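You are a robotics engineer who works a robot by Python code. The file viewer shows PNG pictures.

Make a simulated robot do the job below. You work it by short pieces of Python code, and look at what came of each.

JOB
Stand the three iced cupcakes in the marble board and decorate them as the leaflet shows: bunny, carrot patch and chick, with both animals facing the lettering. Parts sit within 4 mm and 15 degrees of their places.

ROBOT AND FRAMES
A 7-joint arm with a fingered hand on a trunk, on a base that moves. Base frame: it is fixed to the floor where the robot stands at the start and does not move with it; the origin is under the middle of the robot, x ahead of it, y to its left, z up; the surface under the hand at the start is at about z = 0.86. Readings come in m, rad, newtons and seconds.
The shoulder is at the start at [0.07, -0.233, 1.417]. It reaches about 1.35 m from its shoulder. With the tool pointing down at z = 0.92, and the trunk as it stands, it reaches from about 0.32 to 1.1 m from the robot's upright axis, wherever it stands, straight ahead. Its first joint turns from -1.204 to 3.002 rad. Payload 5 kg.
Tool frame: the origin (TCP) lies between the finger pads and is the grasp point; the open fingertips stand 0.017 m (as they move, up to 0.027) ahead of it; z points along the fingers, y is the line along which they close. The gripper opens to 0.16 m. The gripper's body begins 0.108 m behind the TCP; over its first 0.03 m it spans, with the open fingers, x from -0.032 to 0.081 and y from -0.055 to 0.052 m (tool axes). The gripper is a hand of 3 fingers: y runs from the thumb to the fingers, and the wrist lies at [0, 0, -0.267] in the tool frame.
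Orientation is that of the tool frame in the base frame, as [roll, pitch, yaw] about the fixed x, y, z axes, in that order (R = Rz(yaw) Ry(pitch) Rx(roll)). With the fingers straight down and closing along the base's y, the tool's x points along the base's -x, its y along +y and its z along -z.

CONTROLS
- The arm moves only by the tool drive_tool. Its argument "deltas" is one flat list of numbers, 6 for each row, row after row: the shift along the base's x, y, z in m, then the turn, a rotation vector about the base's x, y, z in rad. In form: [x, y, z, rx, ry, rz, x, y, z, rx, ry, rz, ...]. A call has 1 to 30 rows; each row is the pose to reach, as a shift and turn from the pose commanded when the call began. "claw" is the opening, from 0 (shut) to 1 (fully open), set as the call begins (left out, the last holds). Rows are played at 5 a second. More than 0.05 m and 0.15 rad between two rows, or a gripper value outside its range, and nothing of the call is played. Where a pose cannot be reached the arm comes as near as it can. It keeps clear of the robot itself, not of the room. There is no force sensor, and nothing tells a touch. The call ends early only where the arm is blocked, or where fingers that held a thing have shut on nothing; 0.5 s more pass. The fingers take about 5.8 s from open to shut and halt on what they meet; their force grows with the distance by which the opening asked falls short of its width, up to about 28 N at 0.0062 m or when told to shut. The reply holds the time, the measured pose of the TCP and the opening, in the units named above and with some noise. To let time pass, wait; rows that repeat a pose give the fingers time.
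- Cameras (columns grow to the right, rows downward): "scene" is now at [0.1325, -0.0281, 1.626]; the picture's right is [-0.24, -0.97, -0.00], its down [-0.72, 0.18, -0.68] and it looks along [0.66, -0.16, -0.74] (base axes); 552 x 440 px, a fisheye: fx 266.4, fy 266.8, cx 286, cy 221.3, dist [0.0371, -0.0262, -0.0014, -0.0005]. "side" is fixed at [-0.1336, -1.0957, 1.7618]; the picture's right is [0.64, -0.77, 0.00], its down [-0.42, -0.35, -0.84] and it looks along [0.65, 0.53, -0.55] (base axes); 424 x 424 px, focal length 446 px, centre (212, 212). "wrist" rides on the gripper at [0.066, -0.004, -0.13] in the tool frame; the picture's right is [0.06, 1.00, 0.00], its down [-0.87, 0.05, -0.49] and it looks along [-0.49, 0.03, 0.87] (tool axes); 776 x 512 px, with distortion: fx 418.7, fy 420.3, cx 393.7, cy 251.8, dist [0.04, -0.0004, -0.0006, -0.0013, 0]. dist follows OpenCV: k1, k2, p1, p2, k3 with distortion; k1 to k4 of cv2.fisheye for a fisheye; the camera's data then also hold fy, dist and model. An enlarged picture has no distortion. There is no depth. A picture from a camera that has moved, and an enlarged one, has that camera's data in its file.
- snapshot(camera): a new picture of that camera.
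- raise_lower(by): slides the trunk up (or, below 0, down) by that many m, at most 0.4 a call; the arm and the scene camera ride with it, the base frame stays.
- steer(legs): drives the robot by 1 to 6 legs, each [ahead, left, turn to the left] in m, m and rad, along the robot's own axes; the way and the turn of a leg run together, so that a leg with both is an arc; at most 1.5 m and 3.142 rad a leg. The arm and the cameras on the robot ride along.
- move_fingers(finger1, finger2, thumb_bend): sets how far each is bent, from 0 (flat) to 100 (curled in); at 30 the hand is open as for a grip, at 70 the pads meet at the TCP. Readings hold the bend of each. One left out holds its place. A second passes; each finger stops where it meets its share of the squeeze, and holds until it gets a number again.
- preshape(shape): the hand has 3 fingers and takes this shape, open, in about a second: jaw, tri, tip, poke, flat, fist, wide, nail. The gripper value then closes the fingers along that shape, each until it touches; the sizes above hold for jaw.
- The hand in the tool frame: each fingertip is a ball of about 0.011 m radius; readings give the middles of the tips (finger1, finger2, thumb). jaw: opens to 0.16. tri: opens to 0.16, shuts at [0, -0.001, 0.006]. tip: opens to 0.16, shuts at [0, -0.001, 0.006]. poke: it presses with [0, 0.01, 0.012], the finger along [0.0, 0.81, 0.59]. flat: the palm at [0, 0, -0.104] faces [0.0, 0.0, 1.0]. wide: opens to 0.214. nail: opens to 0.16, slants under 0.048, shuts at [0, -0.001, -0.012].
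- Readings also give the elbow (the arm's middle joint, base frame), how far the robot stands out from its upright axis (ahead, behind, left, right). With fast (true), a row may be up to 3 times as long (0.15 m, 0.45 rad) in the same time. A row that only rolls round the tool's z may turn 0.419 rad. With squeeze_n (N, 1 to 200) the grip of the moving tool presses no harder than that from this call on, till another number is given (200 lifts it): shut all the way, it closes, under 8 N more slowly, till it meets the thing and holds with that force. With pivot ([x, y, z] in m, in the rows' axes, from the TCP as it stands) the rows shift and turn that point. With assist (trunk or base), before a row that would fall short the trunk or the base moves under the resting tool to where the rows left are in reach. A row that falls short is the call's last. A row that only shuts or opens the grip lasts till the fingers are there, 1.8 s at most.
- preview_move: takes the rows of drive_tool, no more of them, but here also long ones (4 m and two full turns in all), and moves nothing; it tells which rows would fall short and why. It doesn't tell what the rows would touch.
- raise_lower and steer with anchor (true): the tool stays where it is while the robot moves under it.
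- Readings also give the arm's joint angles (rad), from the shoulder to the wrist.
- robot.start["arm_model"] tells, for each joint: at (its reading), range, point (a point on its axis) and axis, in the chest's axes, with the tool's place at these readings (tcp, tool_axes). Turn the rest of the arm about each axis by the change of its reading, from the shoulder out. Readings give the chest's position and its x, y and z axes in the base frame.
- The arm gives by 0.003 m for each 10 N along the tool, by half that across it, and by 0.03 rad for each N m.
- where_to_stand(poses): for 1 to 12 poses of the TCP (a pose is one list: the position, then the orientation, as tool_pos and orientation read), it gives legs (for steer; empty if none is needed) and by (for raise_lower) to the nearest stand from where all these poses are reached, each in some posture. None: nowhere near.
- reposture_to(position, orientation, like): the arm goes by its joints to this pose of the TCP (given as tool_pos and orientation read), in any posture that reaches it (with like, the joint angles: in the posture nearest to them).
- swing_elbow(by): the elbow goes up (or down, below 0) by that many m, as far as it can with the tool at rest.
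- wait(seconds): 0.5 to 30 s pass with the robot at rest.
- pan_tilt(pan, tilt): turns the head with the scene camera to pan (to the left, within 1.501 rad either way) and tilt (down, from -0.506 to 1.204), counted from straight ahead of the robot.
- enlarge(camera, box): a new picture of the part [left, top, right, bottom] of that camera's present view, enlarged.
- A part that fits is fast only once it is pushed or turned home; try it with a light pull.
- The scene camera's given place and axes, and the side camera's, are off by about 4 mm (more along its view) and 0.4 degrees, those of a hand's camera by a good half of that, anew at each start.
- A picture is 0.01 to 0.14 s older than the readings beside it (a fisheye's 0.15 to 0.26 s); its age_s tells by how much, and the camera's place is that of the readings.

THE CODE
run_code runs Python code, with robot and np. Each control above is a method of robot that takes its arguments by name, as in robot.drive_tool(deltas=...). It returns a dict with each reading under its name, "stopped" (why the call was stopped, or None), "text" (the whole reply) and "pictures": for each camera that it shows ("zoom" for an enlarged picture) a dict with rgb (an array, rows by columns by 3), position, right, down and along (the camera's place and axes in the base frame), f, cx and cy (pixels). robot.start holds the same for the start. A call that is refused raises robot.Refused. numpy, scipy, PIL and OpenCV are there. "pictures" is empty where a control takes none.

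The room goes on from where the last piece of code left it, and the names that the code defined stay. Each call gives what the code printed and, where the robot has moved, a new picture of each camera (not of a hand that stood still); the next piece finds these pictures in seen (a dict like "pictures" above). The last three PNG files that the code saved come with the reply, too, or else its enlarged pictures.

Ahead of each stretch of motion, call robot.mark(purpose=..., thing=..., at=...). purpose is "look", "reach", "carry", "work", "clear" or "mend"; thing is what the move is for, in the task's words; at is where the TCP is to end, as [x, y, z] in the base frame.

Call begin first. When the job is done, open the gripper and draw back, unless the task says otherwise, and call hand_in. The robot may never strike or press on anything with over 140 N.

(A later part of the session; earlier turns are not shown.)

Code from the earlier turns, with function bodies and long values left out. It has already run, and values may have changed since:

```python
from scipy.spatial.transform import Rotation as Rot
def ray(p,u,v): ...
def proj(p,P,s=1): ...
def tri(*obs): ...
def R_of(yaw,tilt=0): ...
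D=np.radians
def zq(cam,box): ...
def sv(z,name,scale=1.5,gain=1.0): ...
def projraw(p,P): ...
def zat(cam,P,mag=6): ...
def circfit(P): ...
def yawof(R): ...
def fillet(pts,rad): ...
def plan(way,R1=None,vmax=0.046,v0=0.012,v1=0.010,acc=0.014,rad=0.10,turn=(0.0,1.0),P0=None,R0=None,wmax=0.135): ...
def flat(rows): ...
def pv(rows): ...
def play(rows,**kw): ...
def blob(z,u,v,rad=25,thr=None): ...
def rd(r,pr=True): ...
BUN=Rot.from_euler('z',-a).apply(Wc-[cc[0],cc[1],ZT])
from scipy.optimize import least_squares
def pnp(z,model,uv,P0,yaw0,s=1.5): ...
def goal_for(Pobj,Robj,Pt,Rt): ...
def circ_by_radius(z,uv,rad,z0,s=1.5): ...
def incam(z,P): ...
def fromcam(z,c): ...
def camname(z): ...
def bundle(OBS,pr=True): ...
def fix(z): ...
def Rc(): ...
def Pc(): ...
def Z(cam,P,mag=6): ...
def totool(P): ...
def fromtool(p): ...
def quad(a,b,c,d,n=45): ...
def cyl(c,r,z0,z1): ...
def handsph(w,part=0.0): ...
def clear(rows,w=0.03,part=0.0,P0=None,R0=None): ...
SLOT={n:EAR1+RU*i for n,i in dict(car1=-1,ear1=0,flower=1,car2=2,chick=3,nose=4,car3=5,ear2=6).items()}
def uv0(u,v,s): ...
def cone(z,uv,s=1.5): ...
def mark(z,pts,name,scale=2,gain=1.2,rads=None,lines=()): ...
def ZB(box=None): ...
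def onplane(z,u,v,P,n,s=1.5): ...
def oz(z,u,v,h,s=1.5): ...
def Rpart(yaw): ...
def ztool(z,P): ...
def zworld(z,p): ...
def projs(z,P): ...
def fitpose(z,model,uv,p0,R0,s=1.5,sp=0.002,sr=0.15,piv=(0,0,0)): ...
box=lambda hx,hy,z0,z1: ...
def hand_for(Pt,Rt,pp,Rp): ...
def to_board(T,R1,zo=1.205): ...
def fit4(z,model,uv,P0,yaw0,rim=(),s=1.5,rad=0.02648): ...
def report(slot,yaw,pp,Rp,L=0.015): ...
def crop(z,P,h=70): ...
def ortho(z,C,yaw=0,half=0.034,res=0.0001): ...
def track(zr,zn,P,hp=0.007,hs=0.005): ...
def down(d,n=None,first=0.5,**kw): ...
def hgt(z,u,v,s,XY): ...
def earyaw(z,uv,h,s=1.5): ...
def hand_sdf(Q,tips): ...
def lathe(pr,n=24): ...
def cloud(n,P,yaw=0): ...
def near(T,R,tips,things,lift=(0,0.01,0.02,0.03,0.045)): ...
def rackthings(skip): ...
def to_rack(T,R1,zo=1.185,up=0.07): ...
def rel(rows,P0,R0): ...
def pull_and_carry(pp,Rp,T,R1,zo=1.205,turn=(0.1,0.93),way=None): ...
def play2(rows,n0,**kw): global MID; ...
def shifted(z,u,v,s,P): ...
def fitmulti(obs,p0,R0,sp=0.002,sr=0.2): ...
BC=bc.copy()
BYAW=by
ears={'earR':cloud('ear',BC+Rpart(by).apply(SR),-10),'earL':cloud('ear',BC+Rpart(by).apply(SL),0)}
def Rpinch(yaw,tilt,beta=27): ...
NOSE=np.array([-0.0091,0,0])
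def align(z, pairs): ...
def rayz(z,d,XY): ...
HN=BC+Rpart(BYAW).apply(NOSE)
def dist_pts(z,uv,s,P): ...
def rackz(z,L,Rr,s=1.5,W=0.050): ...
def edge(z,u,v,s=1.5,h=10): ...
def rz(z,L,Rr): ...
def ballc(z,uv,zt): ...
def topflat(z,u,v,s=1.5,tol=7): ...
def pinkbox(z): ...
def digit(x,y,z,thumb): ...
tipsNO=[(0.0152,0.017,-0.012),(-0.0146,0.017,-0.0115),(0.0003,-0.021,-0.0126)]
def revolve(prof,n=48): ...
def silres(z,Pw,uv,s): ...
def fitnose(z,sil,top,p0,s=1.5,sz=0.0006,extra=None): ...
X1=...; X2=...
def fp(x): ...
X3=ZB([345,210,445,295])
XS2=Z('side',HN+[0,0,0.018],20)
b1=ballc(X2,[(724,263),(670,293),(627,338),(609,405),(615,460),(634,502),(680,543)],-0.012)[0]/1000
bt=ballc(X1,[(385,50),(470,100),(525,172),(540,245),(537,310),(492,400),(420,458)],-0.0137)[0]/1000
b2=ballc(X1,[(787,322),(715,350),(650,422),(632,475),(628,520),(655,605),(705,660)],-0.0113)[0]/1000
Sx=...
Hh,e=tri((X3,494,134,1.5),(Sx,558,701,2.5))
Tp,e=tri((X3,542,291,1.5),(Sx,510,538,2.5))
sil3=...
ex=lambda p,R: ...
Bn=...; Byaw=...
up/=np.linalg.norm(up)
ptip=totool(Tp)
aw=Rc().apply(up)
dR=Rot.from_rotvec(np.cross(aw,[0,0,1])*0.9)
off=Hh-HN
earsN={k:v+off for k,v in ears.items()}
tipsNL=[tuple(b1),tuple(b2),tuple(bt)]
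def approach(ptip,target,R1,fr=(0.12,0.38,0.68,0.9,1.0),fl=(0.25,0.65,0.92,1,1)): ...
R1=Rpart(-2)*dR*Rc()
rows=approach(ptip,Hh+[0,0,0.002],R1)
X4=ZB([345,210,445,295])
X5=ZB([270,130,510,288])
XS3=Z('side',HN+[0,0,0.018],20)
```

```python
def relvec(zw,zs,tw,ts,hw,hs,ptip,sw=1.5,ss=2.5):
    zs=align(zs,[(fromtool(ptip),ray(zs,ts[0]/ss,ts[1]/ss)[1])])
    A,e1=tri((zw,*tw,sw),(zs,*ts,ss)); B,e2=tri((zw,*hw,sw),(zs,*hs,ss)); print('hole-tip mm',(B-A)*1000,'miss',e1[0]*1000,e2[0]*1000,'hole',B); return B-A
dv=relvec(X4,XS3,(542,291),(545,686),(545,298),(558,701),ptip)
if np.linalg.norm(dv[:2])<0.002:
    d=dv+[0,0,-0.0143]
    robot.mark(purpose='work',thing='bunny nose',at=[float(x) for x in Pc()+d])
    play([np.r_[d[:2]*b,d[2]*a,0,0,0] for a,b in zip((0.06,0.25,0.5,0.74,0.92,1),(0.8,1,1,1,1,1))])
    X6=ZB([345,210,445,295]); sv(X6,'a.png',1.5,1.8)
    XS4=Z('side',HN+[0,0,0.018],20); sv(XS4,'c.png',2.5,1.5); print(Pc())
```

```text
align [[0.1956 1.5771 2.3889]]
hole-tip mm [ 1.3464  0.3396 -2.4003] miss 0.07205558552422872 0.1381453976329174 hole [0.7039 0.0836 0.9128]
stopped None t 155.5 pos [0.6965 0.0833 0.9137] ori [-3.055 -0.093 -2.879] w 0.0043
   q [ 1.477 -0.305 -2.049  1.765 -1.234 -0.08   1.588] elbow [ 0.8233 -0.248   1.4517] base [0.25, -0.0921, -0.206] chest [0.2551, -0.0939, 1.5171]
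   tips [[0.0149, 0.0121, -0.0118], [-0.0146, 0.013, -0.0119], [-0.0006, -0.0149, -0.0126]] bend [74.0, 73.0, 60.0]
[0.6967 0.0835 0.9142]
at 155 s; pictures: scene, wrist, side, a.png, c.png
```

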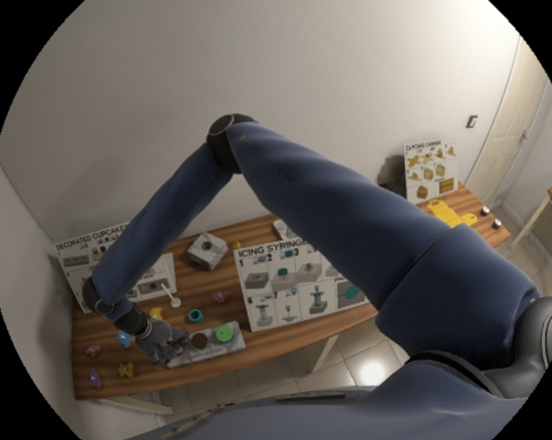

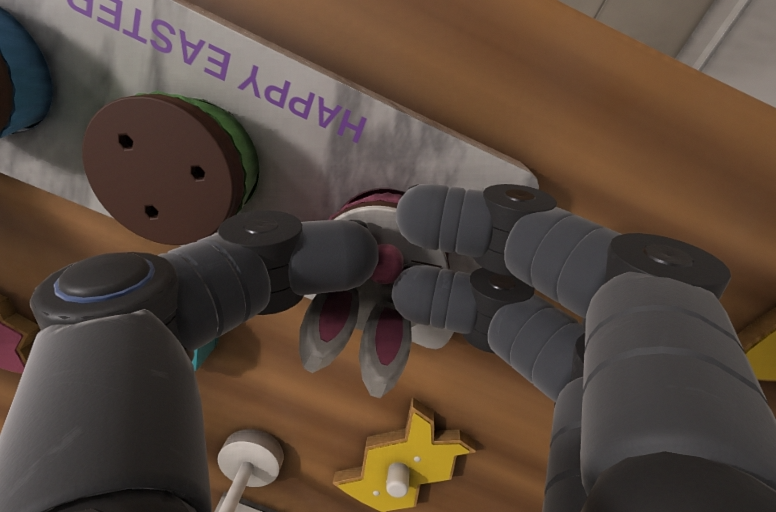

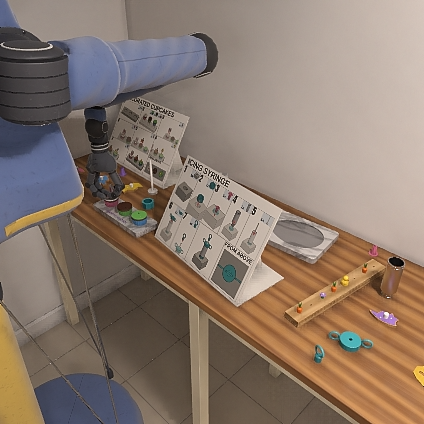

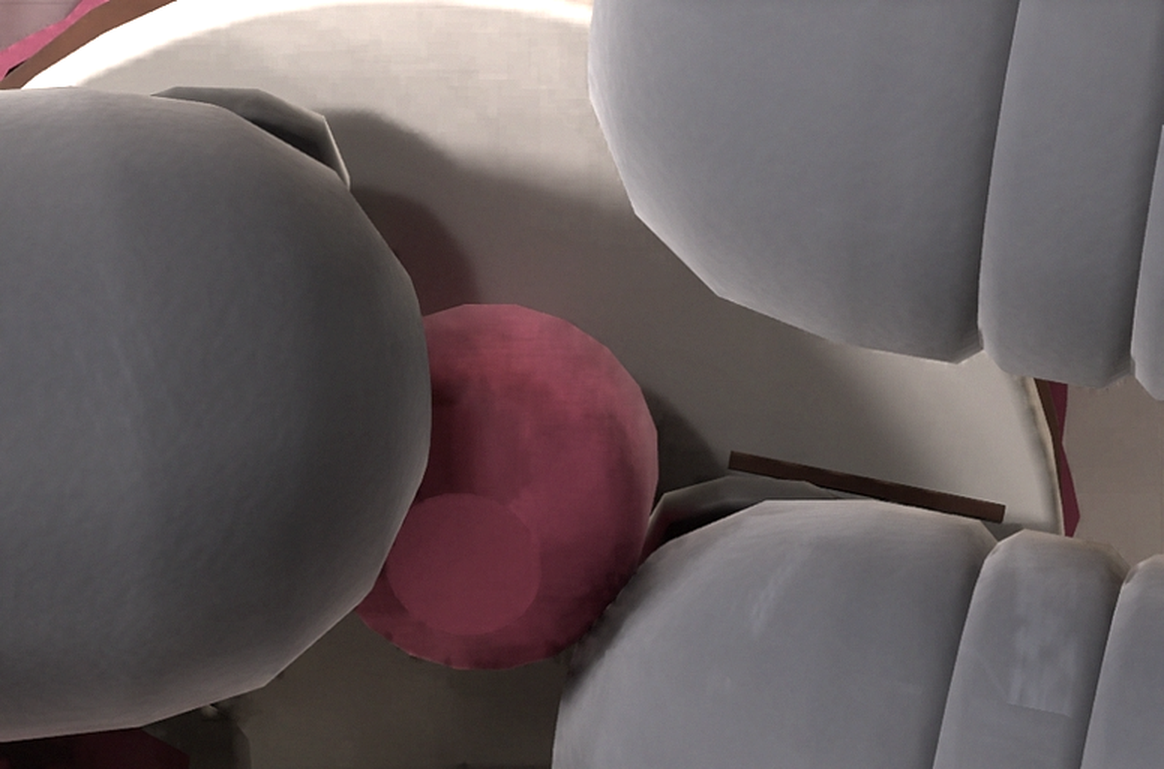

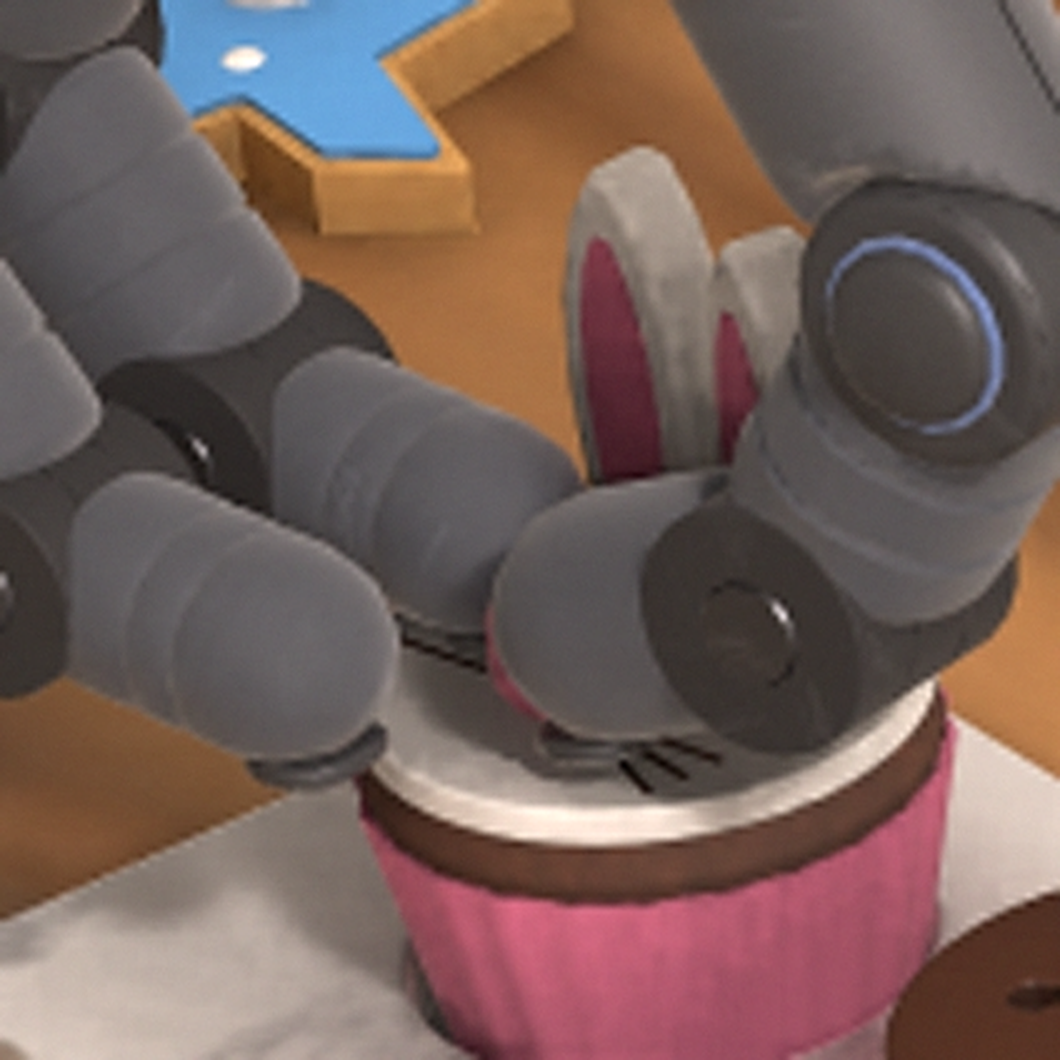

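```python
CC=np.array([0.706,-0.002,0.9095]); CH={n:CC+0.01445*np.array([np.cos(D(h)),np.sin(D(h)),0]) for n,h in (('back',-4.5),('fl',115.5),('fr',235.5))}
pC=np.array([-0.0076,-0.0009,0.0033])
tipsCL=[(0.0154,0.012,-0.012),(-0.0146,0.0145,-0.0115),(0.0003,-0.0175,-0.013)]
tipsCO=[(0.0154,0.0207,-0.012),(-0.0146,0.0207,-0.0115),(0.0003,-0.0242,-0.0126)]
bun=dict(ears); bun['nose']=cloud('nose',HN)
def chk(P,yaw,things,p=pC,tips=(tipsCL,tipsCO)):
    R=R_of(D(yaw)); T=P-R.apply(p); print(yaw,*[near(T,R,t,things) for t in tips])
print('back'); [chk(CH['back'],y,bun) for y in (6,16,26)]
print('fl'); [chk(CH['fl'],y,{**bun,'b':cloud('car',CH['back'],-4.5)}) for y in (-30,-20,-10,0,10,20)]
print('fr'); [chk(CH['fr'],y,{**bun,'b':cloud('car',CH['back'],-4.5),'l':cloud('car',CH['fl'],-4.5)}) for y in (72,76,80,84,88)]
print('alt fr'); [chk(CH['fr'],y,{**bun,'b':cloud('car',CH['back'],-4.5)}) for y in (25,35,45,55)]
print('alt fl'); [chk(CH['fl'],y,{**bun,'b':cloud('car',CH['back'],-4.5),'r':cloud('car',CH['fr'],-4.5)}) for y in (-44,-40,-36)]
print('car3'); [chk(SLOT['car3'],y,rackthings('car3')) for y in (-60,-45,-34,-24,-14,0,20,40)]
print('car2'); [chk(SLOT['car2'],y,rackthings('car2')) for y in (-50,-40,-30,-14,0,15)]
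print('car1'); [chk(SLOT['car1'],y,rackthings('car1')) for y in (40,)]
print(SLOT)
```

```text
back
6 {'earR': 5.6, 'earL': 21.9, 'nose': 33.7} {'earR': 2.6, 'earL': 18.8, 'nose': 27.9}
16 {'earR': 5.6, 'earL': 20.8, 'nose': 31.7} {'earR': 3.9, 'earL': 18.0, 'nose': 26.9}
26 {'earR': 12.2, 'earL': 26.0, 'nose': 31.0} {'earR': 9.7, 'earL': 24.6, 'nose': 25.3}
fl
-30 {'earR': 2.9, 'earL': 12.5, 'nose': 15.2, 'b': 7.4} {'earR': 0.4, 'earL': 8.6, 'nose': 7.7, 'b': 12.0}
-20 {'earR': -0.8, 'earL': 13.7, 'nose': 18.7, 'b': 10.1} {'earR': -4.8, 'earL': 10.7, 'nose': 11.5, 'b': 15.1}
-10 {'earR': -2.3, 'earL': 13.1, 'nose': 19.4, 'b': 12.5} {'earR': -6.1, 'earL': 10.2, 'nose': 13.8, 'b': 14.4}
0 {'earR': 2.3, 'earL': 11.6, 'nose': 18.9, 'b': 9.8} {'earR': -0.1, 'earL': 8.9, 'nose': 13.7, 'b': 11.2}
10 {'earR': 8.7, 'earL': 17.1, 'nose': 17.7, 'b': 6.9} {'earR': 8.7, 'earL': 16.2, 'nose': 12.1, 'b': 7.6}
20 {'earR': 16.8, 'earL': 27.7, 'nose': 16.6, 'b': 3.8} {'earR': 16.8, 'earL': 26.8, 'nose': 12.1, 'b': 3.8}
fr
72 {'earR': 64.2, 'earL': 83.5, 'nose': 70.6, 'b': 6.3, 'l': 2.1} {'earR': 65.4, 'earL': 84.3, 'nose': 71.4, 'b': 6.8, 'l': 5.8}
76 {'earR': 65.3, 'earL': 84.6, 'nose': 72.9, 'b': 5.1, 'l': 3.3} {'earR': 67.0, 'earL': 85.8, 'nose': 73.5, 'b': 5.3, 'l': 7.3}
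80 {'earR': 66.5, 'earL': 85.8, 'nose': 74.4, 'b': 3.8, 'l': 4.5} {'earR': 68.6, 'earL': 87.4, 'nose': 75.0, 'b': 3.8, 'l': 8.7}
84 {'earR': 67.7, 'earL': 87.0, 'nose': 75.6, 'b': 2.3, 'l': 5.7} {'earR': 70.1, 'earL': 89.0, 'nose': 76.6, 'b': 2.3, 'l': 10.0}
88 {'earR': 68.9, 'earL': 88.1, 'nose': 76.7, 'b': 0.9, 'l': 6.8} {'earR': 71.7, 'earL': 90.6, 'nose': 78.2, 'b': 0.7, 'l': 11.3}
alt fr
25 {'earR': 34.6, 'earL': 47.3, 'nose': 40.9, 'b': 5.9} {'earR': 33.1, 'earL': 46.5, 'nose': 36.4, 'b': 10.3}
35 {'earR': 42.6, 'earL': 58.2, 'nose': 45.1, 'b': 8.8} {'earR': 42.6, 'earL': 57.3, 'nose': 42.1, 'b': 13.6}
45 {'earR': 50.6, 'earL': 66.9, 'nose': 51.5, 'b': 11.4} {'earR': 50.6, 'earL': 66.8, 'nose': 50.2, 'b': 16.0}
55 {'earR': 56.5, 'earL': 74.6, 'nose': 59.1, 'b': 11.2} {'earR': 57.1, 'earL': 74.6, 'nose': 58.8, 'b': 12.8}
alt fl
-44 {'earR': -4.7, 'earL': 8.1, 'nose': 11.6, 'b': 3.3, 'r': 5.1} {'earR': -9.5, 'earL': 5.6, 'nose': 7.7, 'b': 7.3, 'r': 5.3}
-40 {'earR': -4.1, 'earL': 9.2, 'nose': 11.4, 'b': 4.5, 'r': 3.8} {'earR': -9.6, 'earL': 5.9, 'nose': 5.7, 'b': 8.7, 'r': 3.8}
-36 {'earR': -1.8, 'earL': 10.9, 'nose': 12.3, 'b': 5.7, 'r': 2.3} {'earR': -6.0, 'earL': 7.2, 'nose': 5.4, 'b': 10.0, 'r': 2.3}
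car3
-60 {'chick': 33.4, 'barrel': 24.4} {'chick': 31.9, 'barrel': 24.4}
-45 {'chick': 45.7, 'barrel': 5.4} {'chick': 45.7, 'barrel': 5.4}
-34 {'chick': 53.4, 'barrel': -6.2} {'chick': 53.8, 'barrel': -7.7}
-24 {'chick': 50.8, 'barrel': -11.6} {'chick': 54.6, 'barrel': -12.5}
-14 {'chick': 47.5, 'barrel': -11.2} {'chick': 49.6, 'barrel': -11.2}
0 {'chick': 42.1, 'barrel': -12.1} {'chick': 43.6, 'barrel': -12.4}
20 {'chick': 29.2, 'barrel': 5.2} {'chick': 28.4, 'barrel': 5.2}
40 {'chick': 21.9, 'barrel': 25.6} {'chick': 15.7, 'barrel': 26.2}
car2
-50 {'flower': 9.8, 'chick': 7.6, 'barrel': 114.7} {'flower': 10.4, 'chick': 8.3, 'barrel': 115.5}
-40 {'flower': 14.5, 'chick': 12.4, 'barrel': 117.9} {'flower': 14.4, 'chick': 12.1, 'barrel': 119.5}
-30 {'flower': 14.9, 'chick': 15.1, 'barrel': 116.3} {'flower': 18.6, 'chick': 16.0, 'barrel': 116.4}
-14 {'flower': 8.2, 'chick': 19.7, 'barrel': 97.5} {'flower': 13.2, 'chick': 22.3, 'barrel': 97.2}
0 {'flower': 3.7, 'chick': 23.8, 'barrel': 79.4} {'flower': 5.9, 'chick': 27.5, 'barrel': 78.0}
15 {'flower': 0.8, 'chick': 24.2, 'barrel': 63.3} {'flower': -0.4, 'chick': 24.5, 'barrel': 60.5}
car1
40 {'flower': 45.4, 'barrel': 180.6} {'flower': 43.1, 'barrel': 176.9}
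{'car1': array([ 0.68  , -0.7337,  0.8804]), 'ear1': array([ 0.7245, -0.745 ,  0.8804]), 'flower': array([ 0.769 , -0.7563,  0.8804]), 'car2': array([ 0.8134, -0.7676,  0.8804]), 'chick': array([ 0.8579, -0.779 ,  0.8804]), 'nose': array([ 0.9023, -0.7903,  0.8804]), 'car3': array([ 0.9468, -0.8016,  0.8804]), 'ear2': array([ 0.9912, -0.8129,  0.8804])}
at 155 s; pictures: none, as the robot has not moved
```

```python
R1=R_of(D(-3)); T=SLOT['car1']-R1.apply(pC)+[0,0,0.022]
P=Pc(); R=Rc(); zo=1.175
pre=np.array([[0,0,0.0002,0,0,0],[0,0,0.0006,0,0,0],[-0.0003,0,0.0015,0,0,0],[-0.0015,0,0.006,0,0,0],[-0.004,0,0.018,0,0,0],[-0.007,0,0.038,0,0,0],[-0.008,0,0.06,0,0,0]])
P2=P+pre[-1,:3]
way=[P2+[0,0,0.07],[0.745,0.0,zo],[0.78,-0.42,zo],[0.73,T[1]+0.01,zo-0.01],T+[0,0,0.08],T]
rows=np.vstack([pre,rel(plan(way,R1,rad=0.07,turn=(0.0,0.8),v0=0.028,v1=0.007,P0=P2,R0=R,vmax=0.049,acc=0.016),P2,R)])
t=pv(rows); c=clear(rows,0.055)
if 'fall short: row' not in t and c>0.012:
    robot.mark(purpose='clear',thing='bunny nose',at=[float(x) for x in P+pre[2,:3]])
    play(rows[:3],claw=0.15)
    Y1=ZB([300,190,500,320]); sv(Y1,'a.png',1.5,1.8); print(Pc())
```

```text
33 rows: every row is in reach
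clearance {'syr': 0.021, 'cupl': 0.221, 'plunger': 0.146, 'barrel': 0.221}
stopped None t 157.4 pos [0.6975 0.0828 0.9143] ori [-3.055 -0.093 -2.879] w 0.0249
   q [ 1.478 -0.305 -2.047  1.766 -1.234 -0.082  1.59 ] elbow [ 0.8212 -0.2482  1.4528] base [0.25, -0.0921, -0.206] chest [0.255, -0.0938, 1.517]
   tips [[0.015, 0.0217, -0.0123], [-0.0154, 0.0248, -0.0118], [0.0005, -0.0242, -0.0125]] bend [70.0, 68.0, 55.0]
[0.6975 0.0833 0.9147]
at 157 s; pictures: scene, wrist, side, a.png
```

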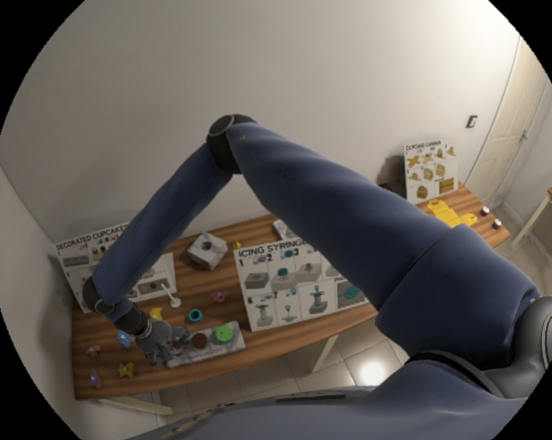

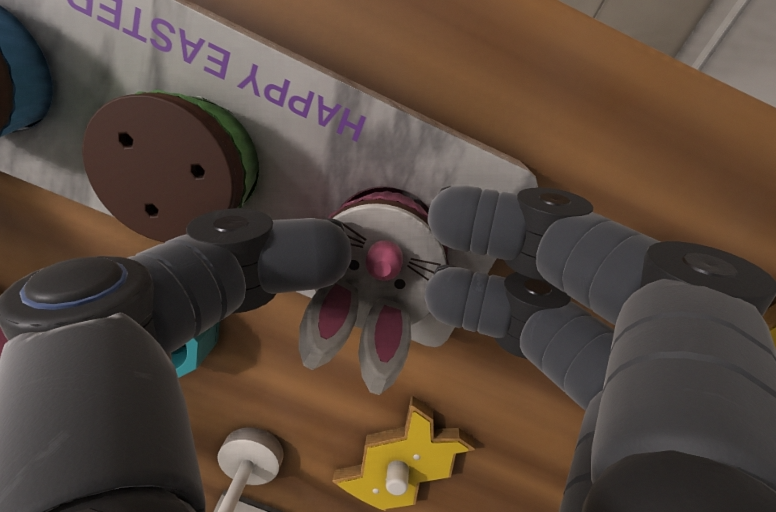

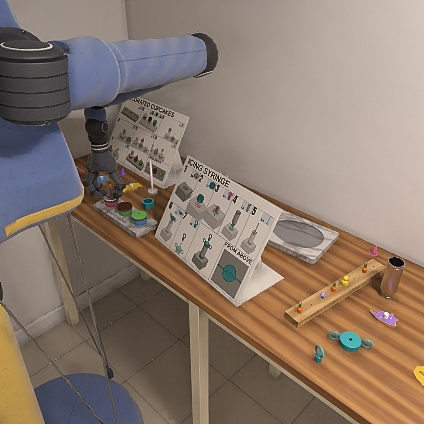

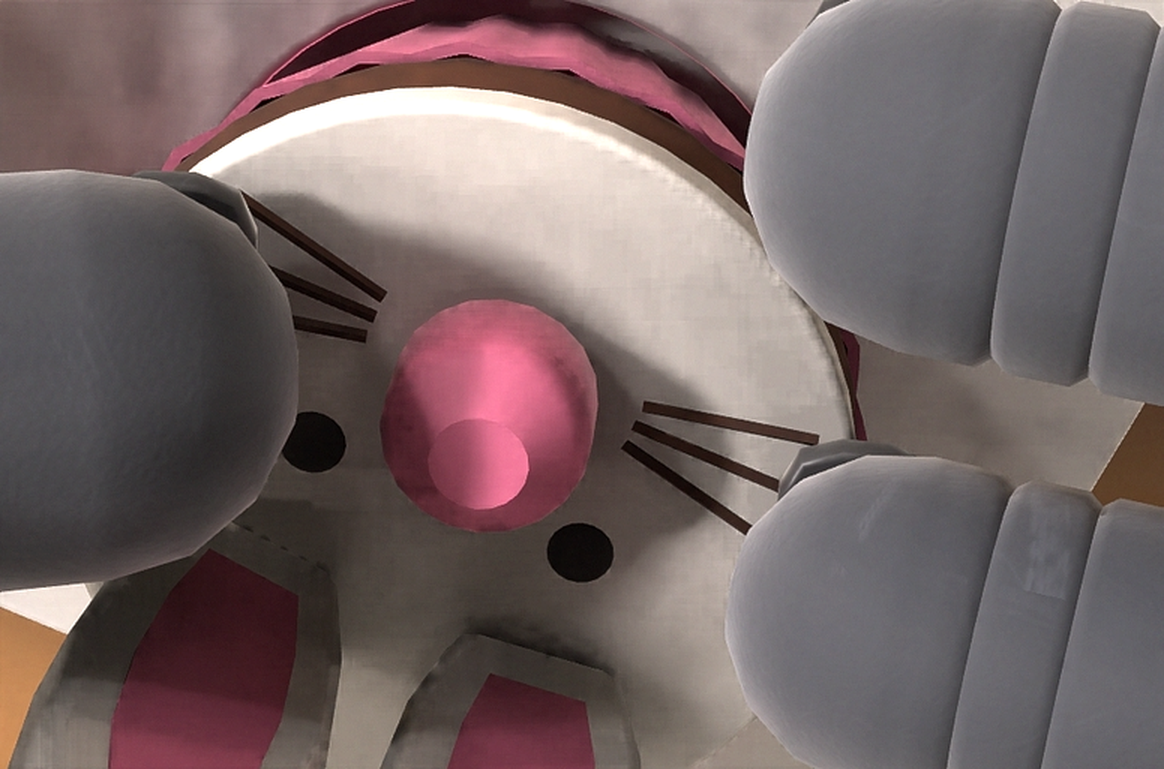

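```python
Bn,Byaw=fit4(Y1,[BUN[i] for i in (0,1,8,9,10,11,12,13,5)],[(580,552),(314,441),(384,297),(376,317),(366,336),(643,407),(634,425),(624,444),(818,440)],BC,BYAW,rim=[(440,86),(540,97),(620,126),(700,173),(340,98),(260,128),(200,165)])
Hn=Bn+Rpart(Byaw).apply(NOSE); print('nose top rel hole',(hgt(Y1,478,464,1.5,Hn)-Hn)*1000)
def rest(rows,n):
    rows=np.array(rows); last=rows[n-1]; rows=rows[n:].copy(); rows[:,:3]-=last[:3]; rows[:,3:]=(Rot.from_rotvec(rows[:,3:])*Rot.from_rotvec(last[3:]).inv()).as_rotvec(); return rows
robot.mark(purpose='reach',thing='carrot',at=[float(x) for x in T-[0,0,0.022]])
play(rest(rows,3))
BOX4=[295,205,475,324]
K1=ZB(BOX4); sv(K1,'a.png',1.5,1.2); print(Pc(),T)
XS5=Z('side',HN+[0,0,0.018],20); sv(XS5,'b.png',2.5,1.2)
KS=Z('side',SLOT['car1']+[0,0,0.025],12); sv(KS,'c.png',2.5,1.2)
```

```text
fit [ 0.713   0.083   0.9127 -4.0494] rms 2.02
nose top rel hole [ 0.0231 -0.2198 12.8439]
stopped None t 163.9 pos [ 0.6701 -0.7338  0.9044] ori [ 3.14  -0.004  3.088] w 0.0236
   q [ 1.658  1.248 -2.283  1.941 -0.969 -0.194  0.468] elbow [ 0.3585 -0.8911  1.5118] base [0.25, -0.0922, -0.206] chest [0.2514, -0.1016, 1.5201]
   tips [[0.015, 0.0217, -0.0123], [-0.015, 0.0218, -0.0123], [0.0005, -0.0242, -0.0125]] bend [70.0, 70.0, 55.0]
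[ 0.6697 -0.7353  0.9047] [ 0.6725 -0.7324  0.9057]
at 164 s; pictures: scene, wrist, side, a.png, b.png, c.png
```

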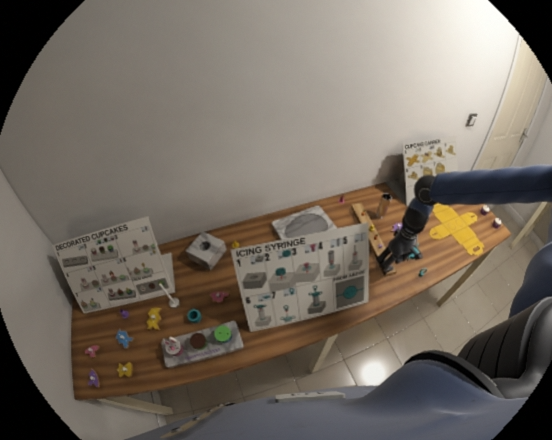

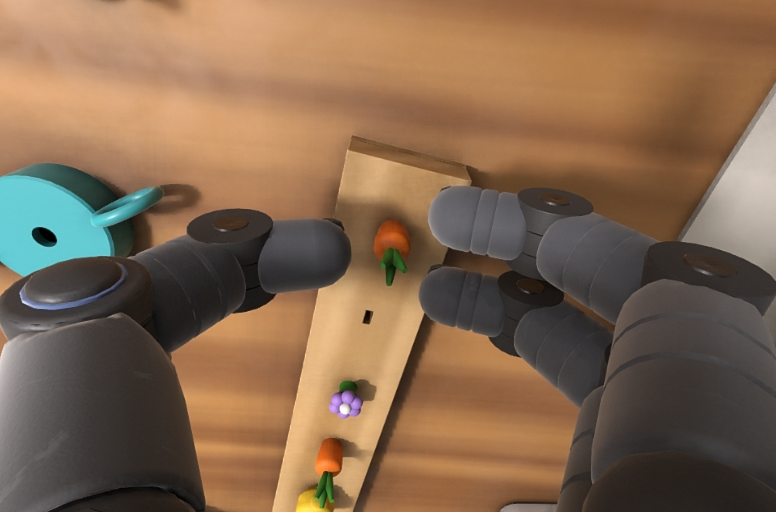

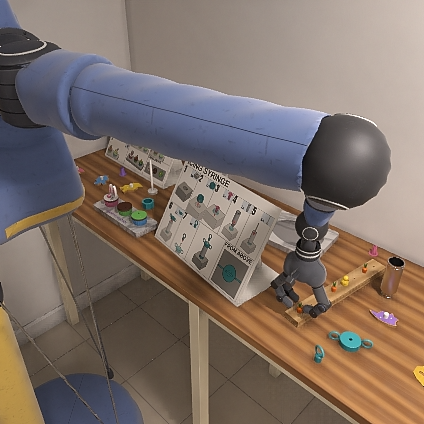

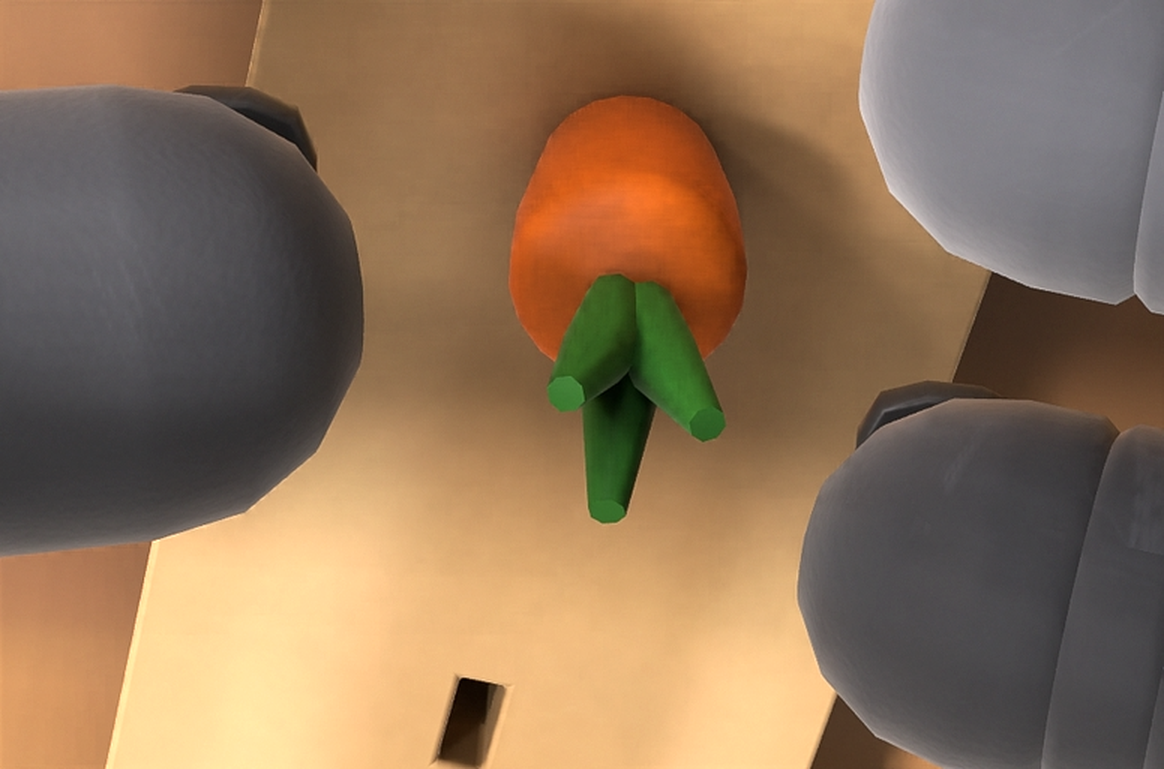

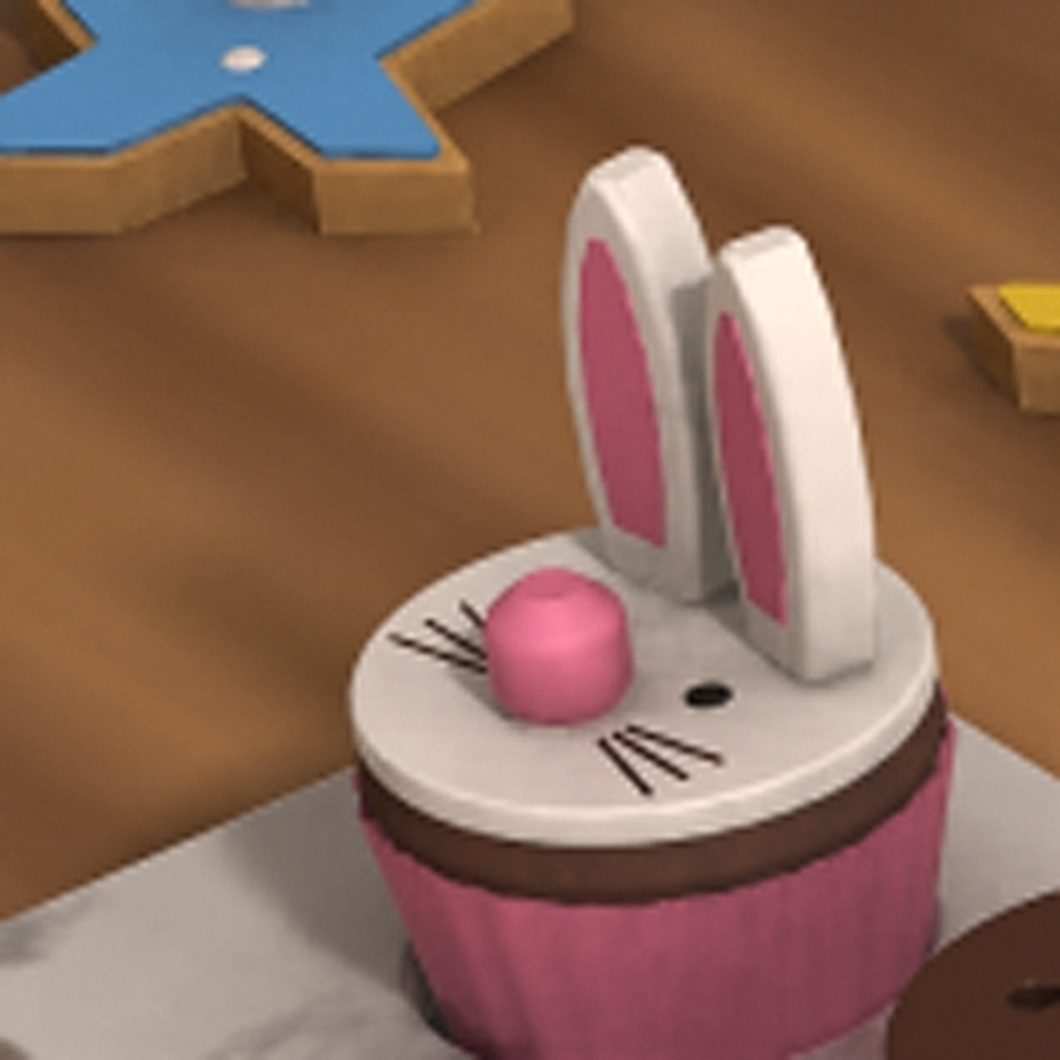

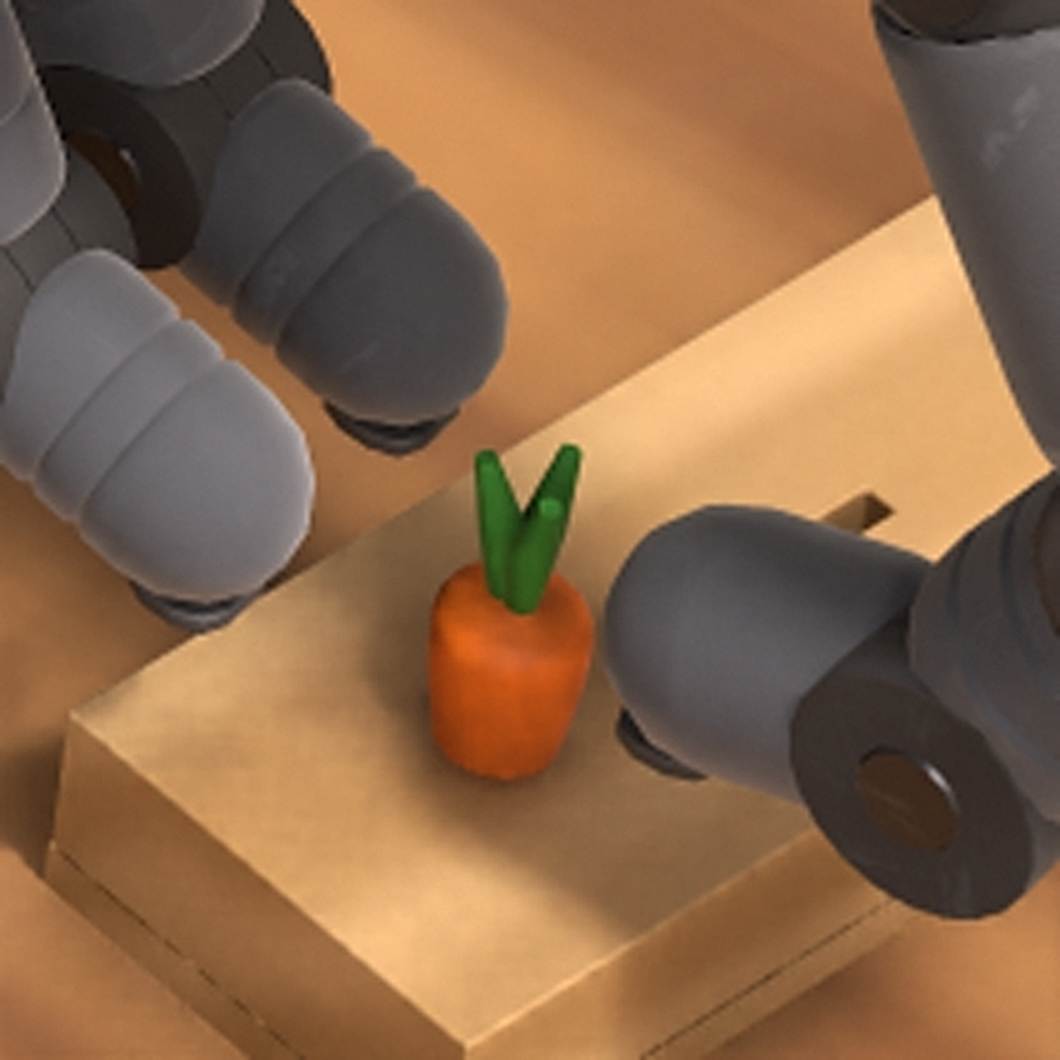

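```python
zr=rz(K1,[(261,10),(108,755)],[(985,285),(815,760)])
bt=ballc(K1,[(205,95),(295,145),(350,220),(364,295),(360,360),(320,450),(248,511),(160,540)],-0.0126)[0]/1000
b2=ballc(K1,[(955,398),(885,425),(822,487),(802,545),(798,598),(822,678),(877,738)],-0.0115)[0]/1000; print(bt*1000,b2*1000)
KSa=align(KS,[(fromtool(b2),cone(KS,[(475,237),(500,275),(509,320),(497,370),(462,407),(410,424),(350,413)],2.5)[0]),(fromtool(bt),cone(KS,[(740,504),(690,512),(638,548),(611,595),(605,645),(622,705)],2.5)[0])])
lw=[(607,511),(706,424),(565,392)]; ls=[(570,450),(487,456),(550,509)]
LT=np.array([tri((K1,*a,1.5),(KSa,*b,2.5))[0] for a,b in zip(lw,ls)]); print(LT,[tri((K1,*a,1.5),(KSa,*b,2.5))[1]*1000 for a,b in zip(lw,ls)]); print((LT-LT.mean(0))*1000, LT.mean(0)-[0,0,zr])
silK=[(630,95),(672,106),(705,133),(726,175),(742,230),(747,270),(742,305),(725,338),(706,357),(552,358),(525,328),(511,290),(510,255),(517,210),(535,165),(555,130),(590,103)]
silS=[(470,568),(445,587),(431,620),(428,660),(430,715),(440,750),(470,773),(505,781),(540,772),(562,748),(580,705),(593,655),(595,625),(583,597),(560,576)]
def fp(x):
    prof=np.array([(0,0),(x[3],0),(x[4],x[5]),(x[6],x[7]),(x[8],x[9]),(2.5,20),(0,20)])/1000; M=revolve(prof)+x[:3]/1000
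    e=silres(K1,M,silK,1.5)+list(2*np.array(silres(KSa,M,silS,2.5)))
    L=np.array([[x[10]*np.cos(a),x[10]*np.sin(a),x[11]] for a in D(x[12]+np.array([0,120,240]))])/1000+x[:3]/1000
    e+=list(np.ravel(projs(K1,L)-[uv0(*p,1.5) for p in lw]))+list(2*np.ravel(projs(KSa,L)-[uv0(*p,2.5) for p in ls]))
    return np.r_[e,(x[3:10]-[4.5,6.5,7,7.5,16,6,19])/2.0]
x0=np.r_[LT.mean(0)[:2]*1000,zr*1000,4.5,6.5,7,7.5,16,6,19,4.5,34,-14]
o=least_squares(fp,x0,jac=lambda x:np.array([(fp(x+d)-fp(x-d))/0.06 for d in np.eye(len(x))*0.03]).T); x=o.x; print(x,np.round(o.fun,1))
CPROF=np.array([(0,0),(x[3],0),(x[4],x[5]),(x[6],x[7]),(x[8],x[9]),(2.5,20),(0,20)])/1000
LEAF=np.array([[x[10]*np.cos(a),x[10]*np.sin(a),x[11]] for a in D(np.array([0,120,240]))])/1000
Pk=x[:3]/1000; print(totool(Pk)*1000)
```

```text
width 49.75 rack z 0.8796 TCP above rack 25.05
[  0.2315 -24.2883 -12.6   ] [-14.4625  20.7381 -11.5   ]
align [[-0.3152  0.2014 -0.2149]
 [-0.4495  0.2832 -0.3147]]
[[ 0.6808 -0.7357  0.9156]
 [ 0.6753 -0.7305  0.9158]
 [ 0.6737 -0.7379  0.9153]] [array([0.219, 0.219]), array([0.1966, 0.1966]), array([0.2205, 0.2205])]
[[ 4.2417 -0.98    0.0569]
 [-1.3117  4.1707  0.2157]
 [-2.93   -3.1907 -0.2726]] [ 0.6766 -0.7347  0.036 ]
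[ 676.8106 -734.7015  882.0209    4.7753    6.0815    3.4849    7.1174   13.0041    6.919    15.5823    4.4084   33.4138  -13.5632] [ 2.1  1.1  1.9  1.2  2.4  0.9  0.6 -0.4 -0.9 -1.4 -0.6 -0.2  0.9 -1.   1.   1.5  0.8  1.   0.8 -1.7 -3.5 -2.7 -4.7 -0.1  0.7 -0.4 -1.2 -1.6  0.7  0.4  0.9
  0.   1.  -1.   2.4 -1.3  1.8 -0.3  3.6 -0.2  2.6  0.6  2.9 -1.7  0.1 -0.2 -1.8 -0.2 -1.5  0.5 -1.7]
[-7.1937  0.94   22.6041]
at 164 s; pictures: none, as the robot has not moved
```

```python
K2=ZB([250,125,560,335]); sv(K2,'a.png',1.5,1.2)
KS2=Z('side',SLOT['car1']+[-0.005,0,0.012],11); sv(KS2,'b.png',2.5,1.2)
```

```text
at 164 s; pictures: a.png, b.png
```

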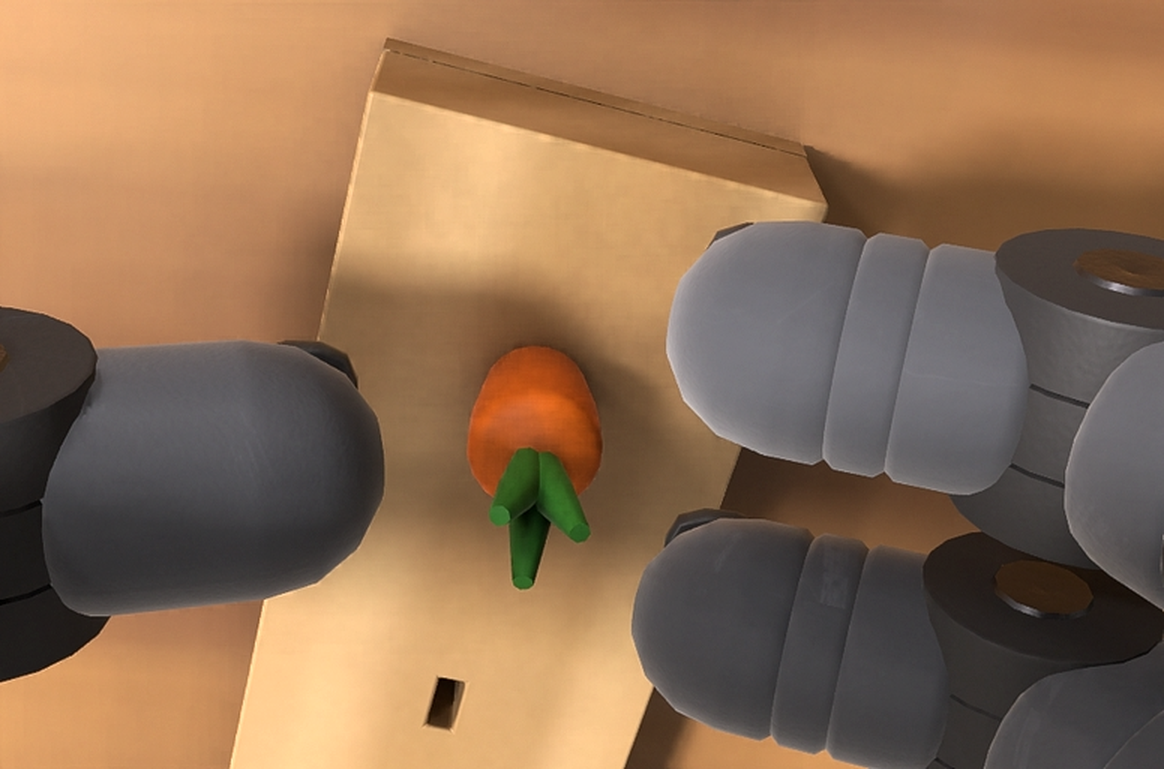

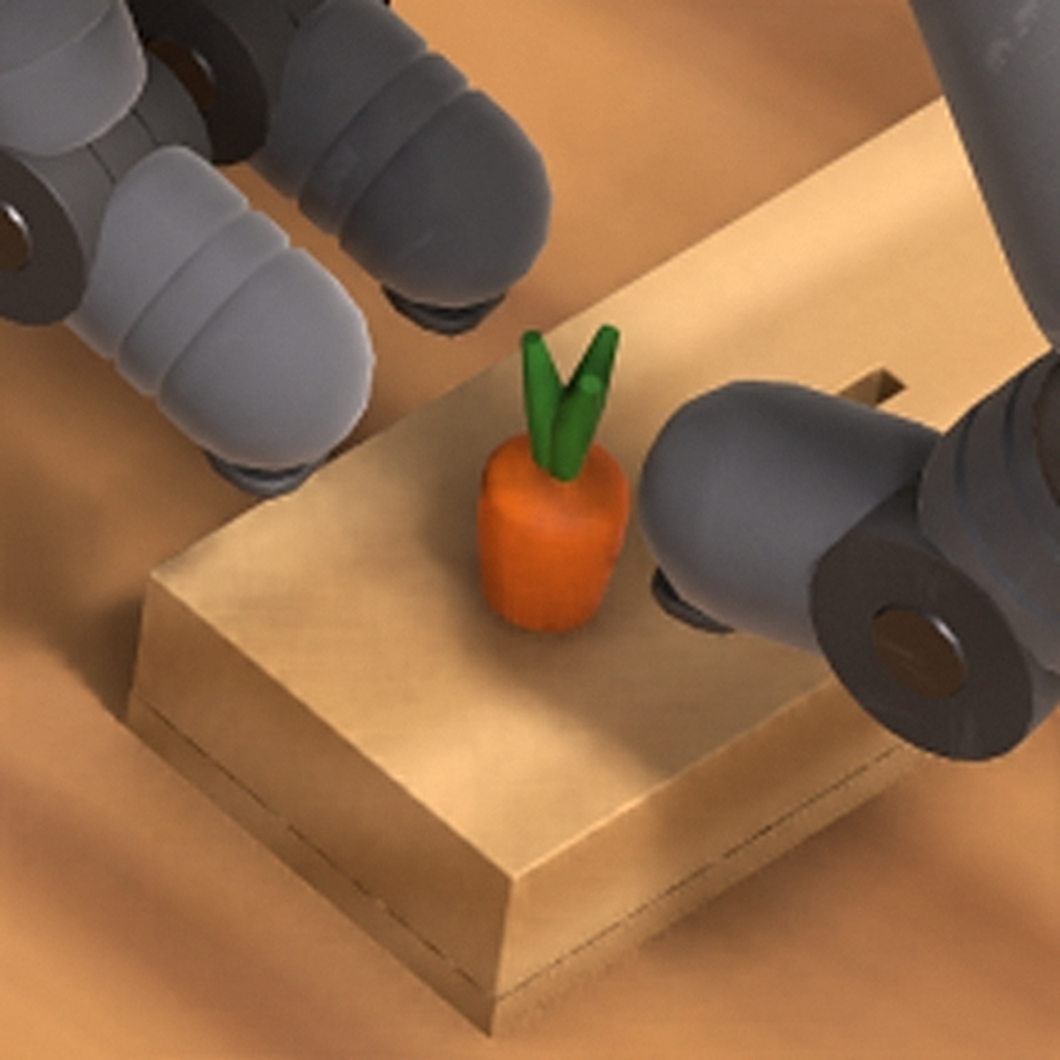

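```python
KS2a=dict(KS2); KS2a['position']=KSa['position']
Q=[tri((K2,*a,1.5),(KS2a,*b,2.5)) for a,b in [((370,91),(513,877)),((827,206),(151,575)),((422,724),(908,387)),((455,731),(886,368)),((386,38),(491,1037)),((805,145),(126,722))]]
for q in Q: print(q[0],q[1][0]*1000)
print(np.linalg.norm(Q[0][0]-Q[1][0])*1000)
```

```text
[ 0.644  -0.7514  0.8818] 0.3675837473545193
[ 0.6562 -0.7038  0.8809] 0.34993124557331373
[ 0.7242 -0.7485  0.883 ] 0.06896318349379192
[ 0.7274 -0.7446  0.8806] 0.17007994769694038
[ 0.6441 -0.7517  0.86  ] 0.3336018923046324
[ 0.6561 -0.7031  0.8602] 0.24091928540727583
49.17847877619671
at 164 s; pictures: none, as the robot has not moved
```

```python
CPROF=np.array([(0,0),(4.7,0),(6.05,4.1),(7.1,13.6),(6.9,16.2),(2.5,20.6),(0,20.6)])/1000; LEAF[:,2]=0.0341
def descend(Pbase,p,fr=(0.17,0.48,0.76,0.93,1.0),fl=(0.4,0.85,1,1,1)):
    d=np.array(Pbase)-fromtool(p); print('descend',d*1000); return play([np.r_[d[:2]*b,d[2]*a,0,0,0] for a,b in zip(fr,fl)])
pC=np.array([-0.0074,-0.0011,0.0025])
descend([0.6767,-0.7347,0.8814],pC)
BOX5=[295,225,475,344]
K3=ZB(BOX5); sv(K3,'a.png',1.5,1.3); print(Pc())
```

```text
descend [ -0.289    2.0827 -20.721 ]
stopped None t 166.1 pos [ 0.6713 -0.7321  0.884 ] ori [ 3.14  -0.002  3.088] w 0.0236
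   q [ 1.532  1.253 -2.161  1.92  -0.979 -0.22   0.449] elbow [ 0.359  -0.891   1.4896] base [0.25, -0.0921, -0.206] chest [0.2525, -0.1016, 1.5154]
   tips [[0.015, 0.0217, -0.0123], [-0.015, 0.0218, -0.0123], [0.0005, -0.0242, -0.0125]] bend [70.0, 70.0, 55.0]
[ 0.6725 -0.7319  0.8843]
at 166 s; pictures: scene, wrist, side, a.png
```

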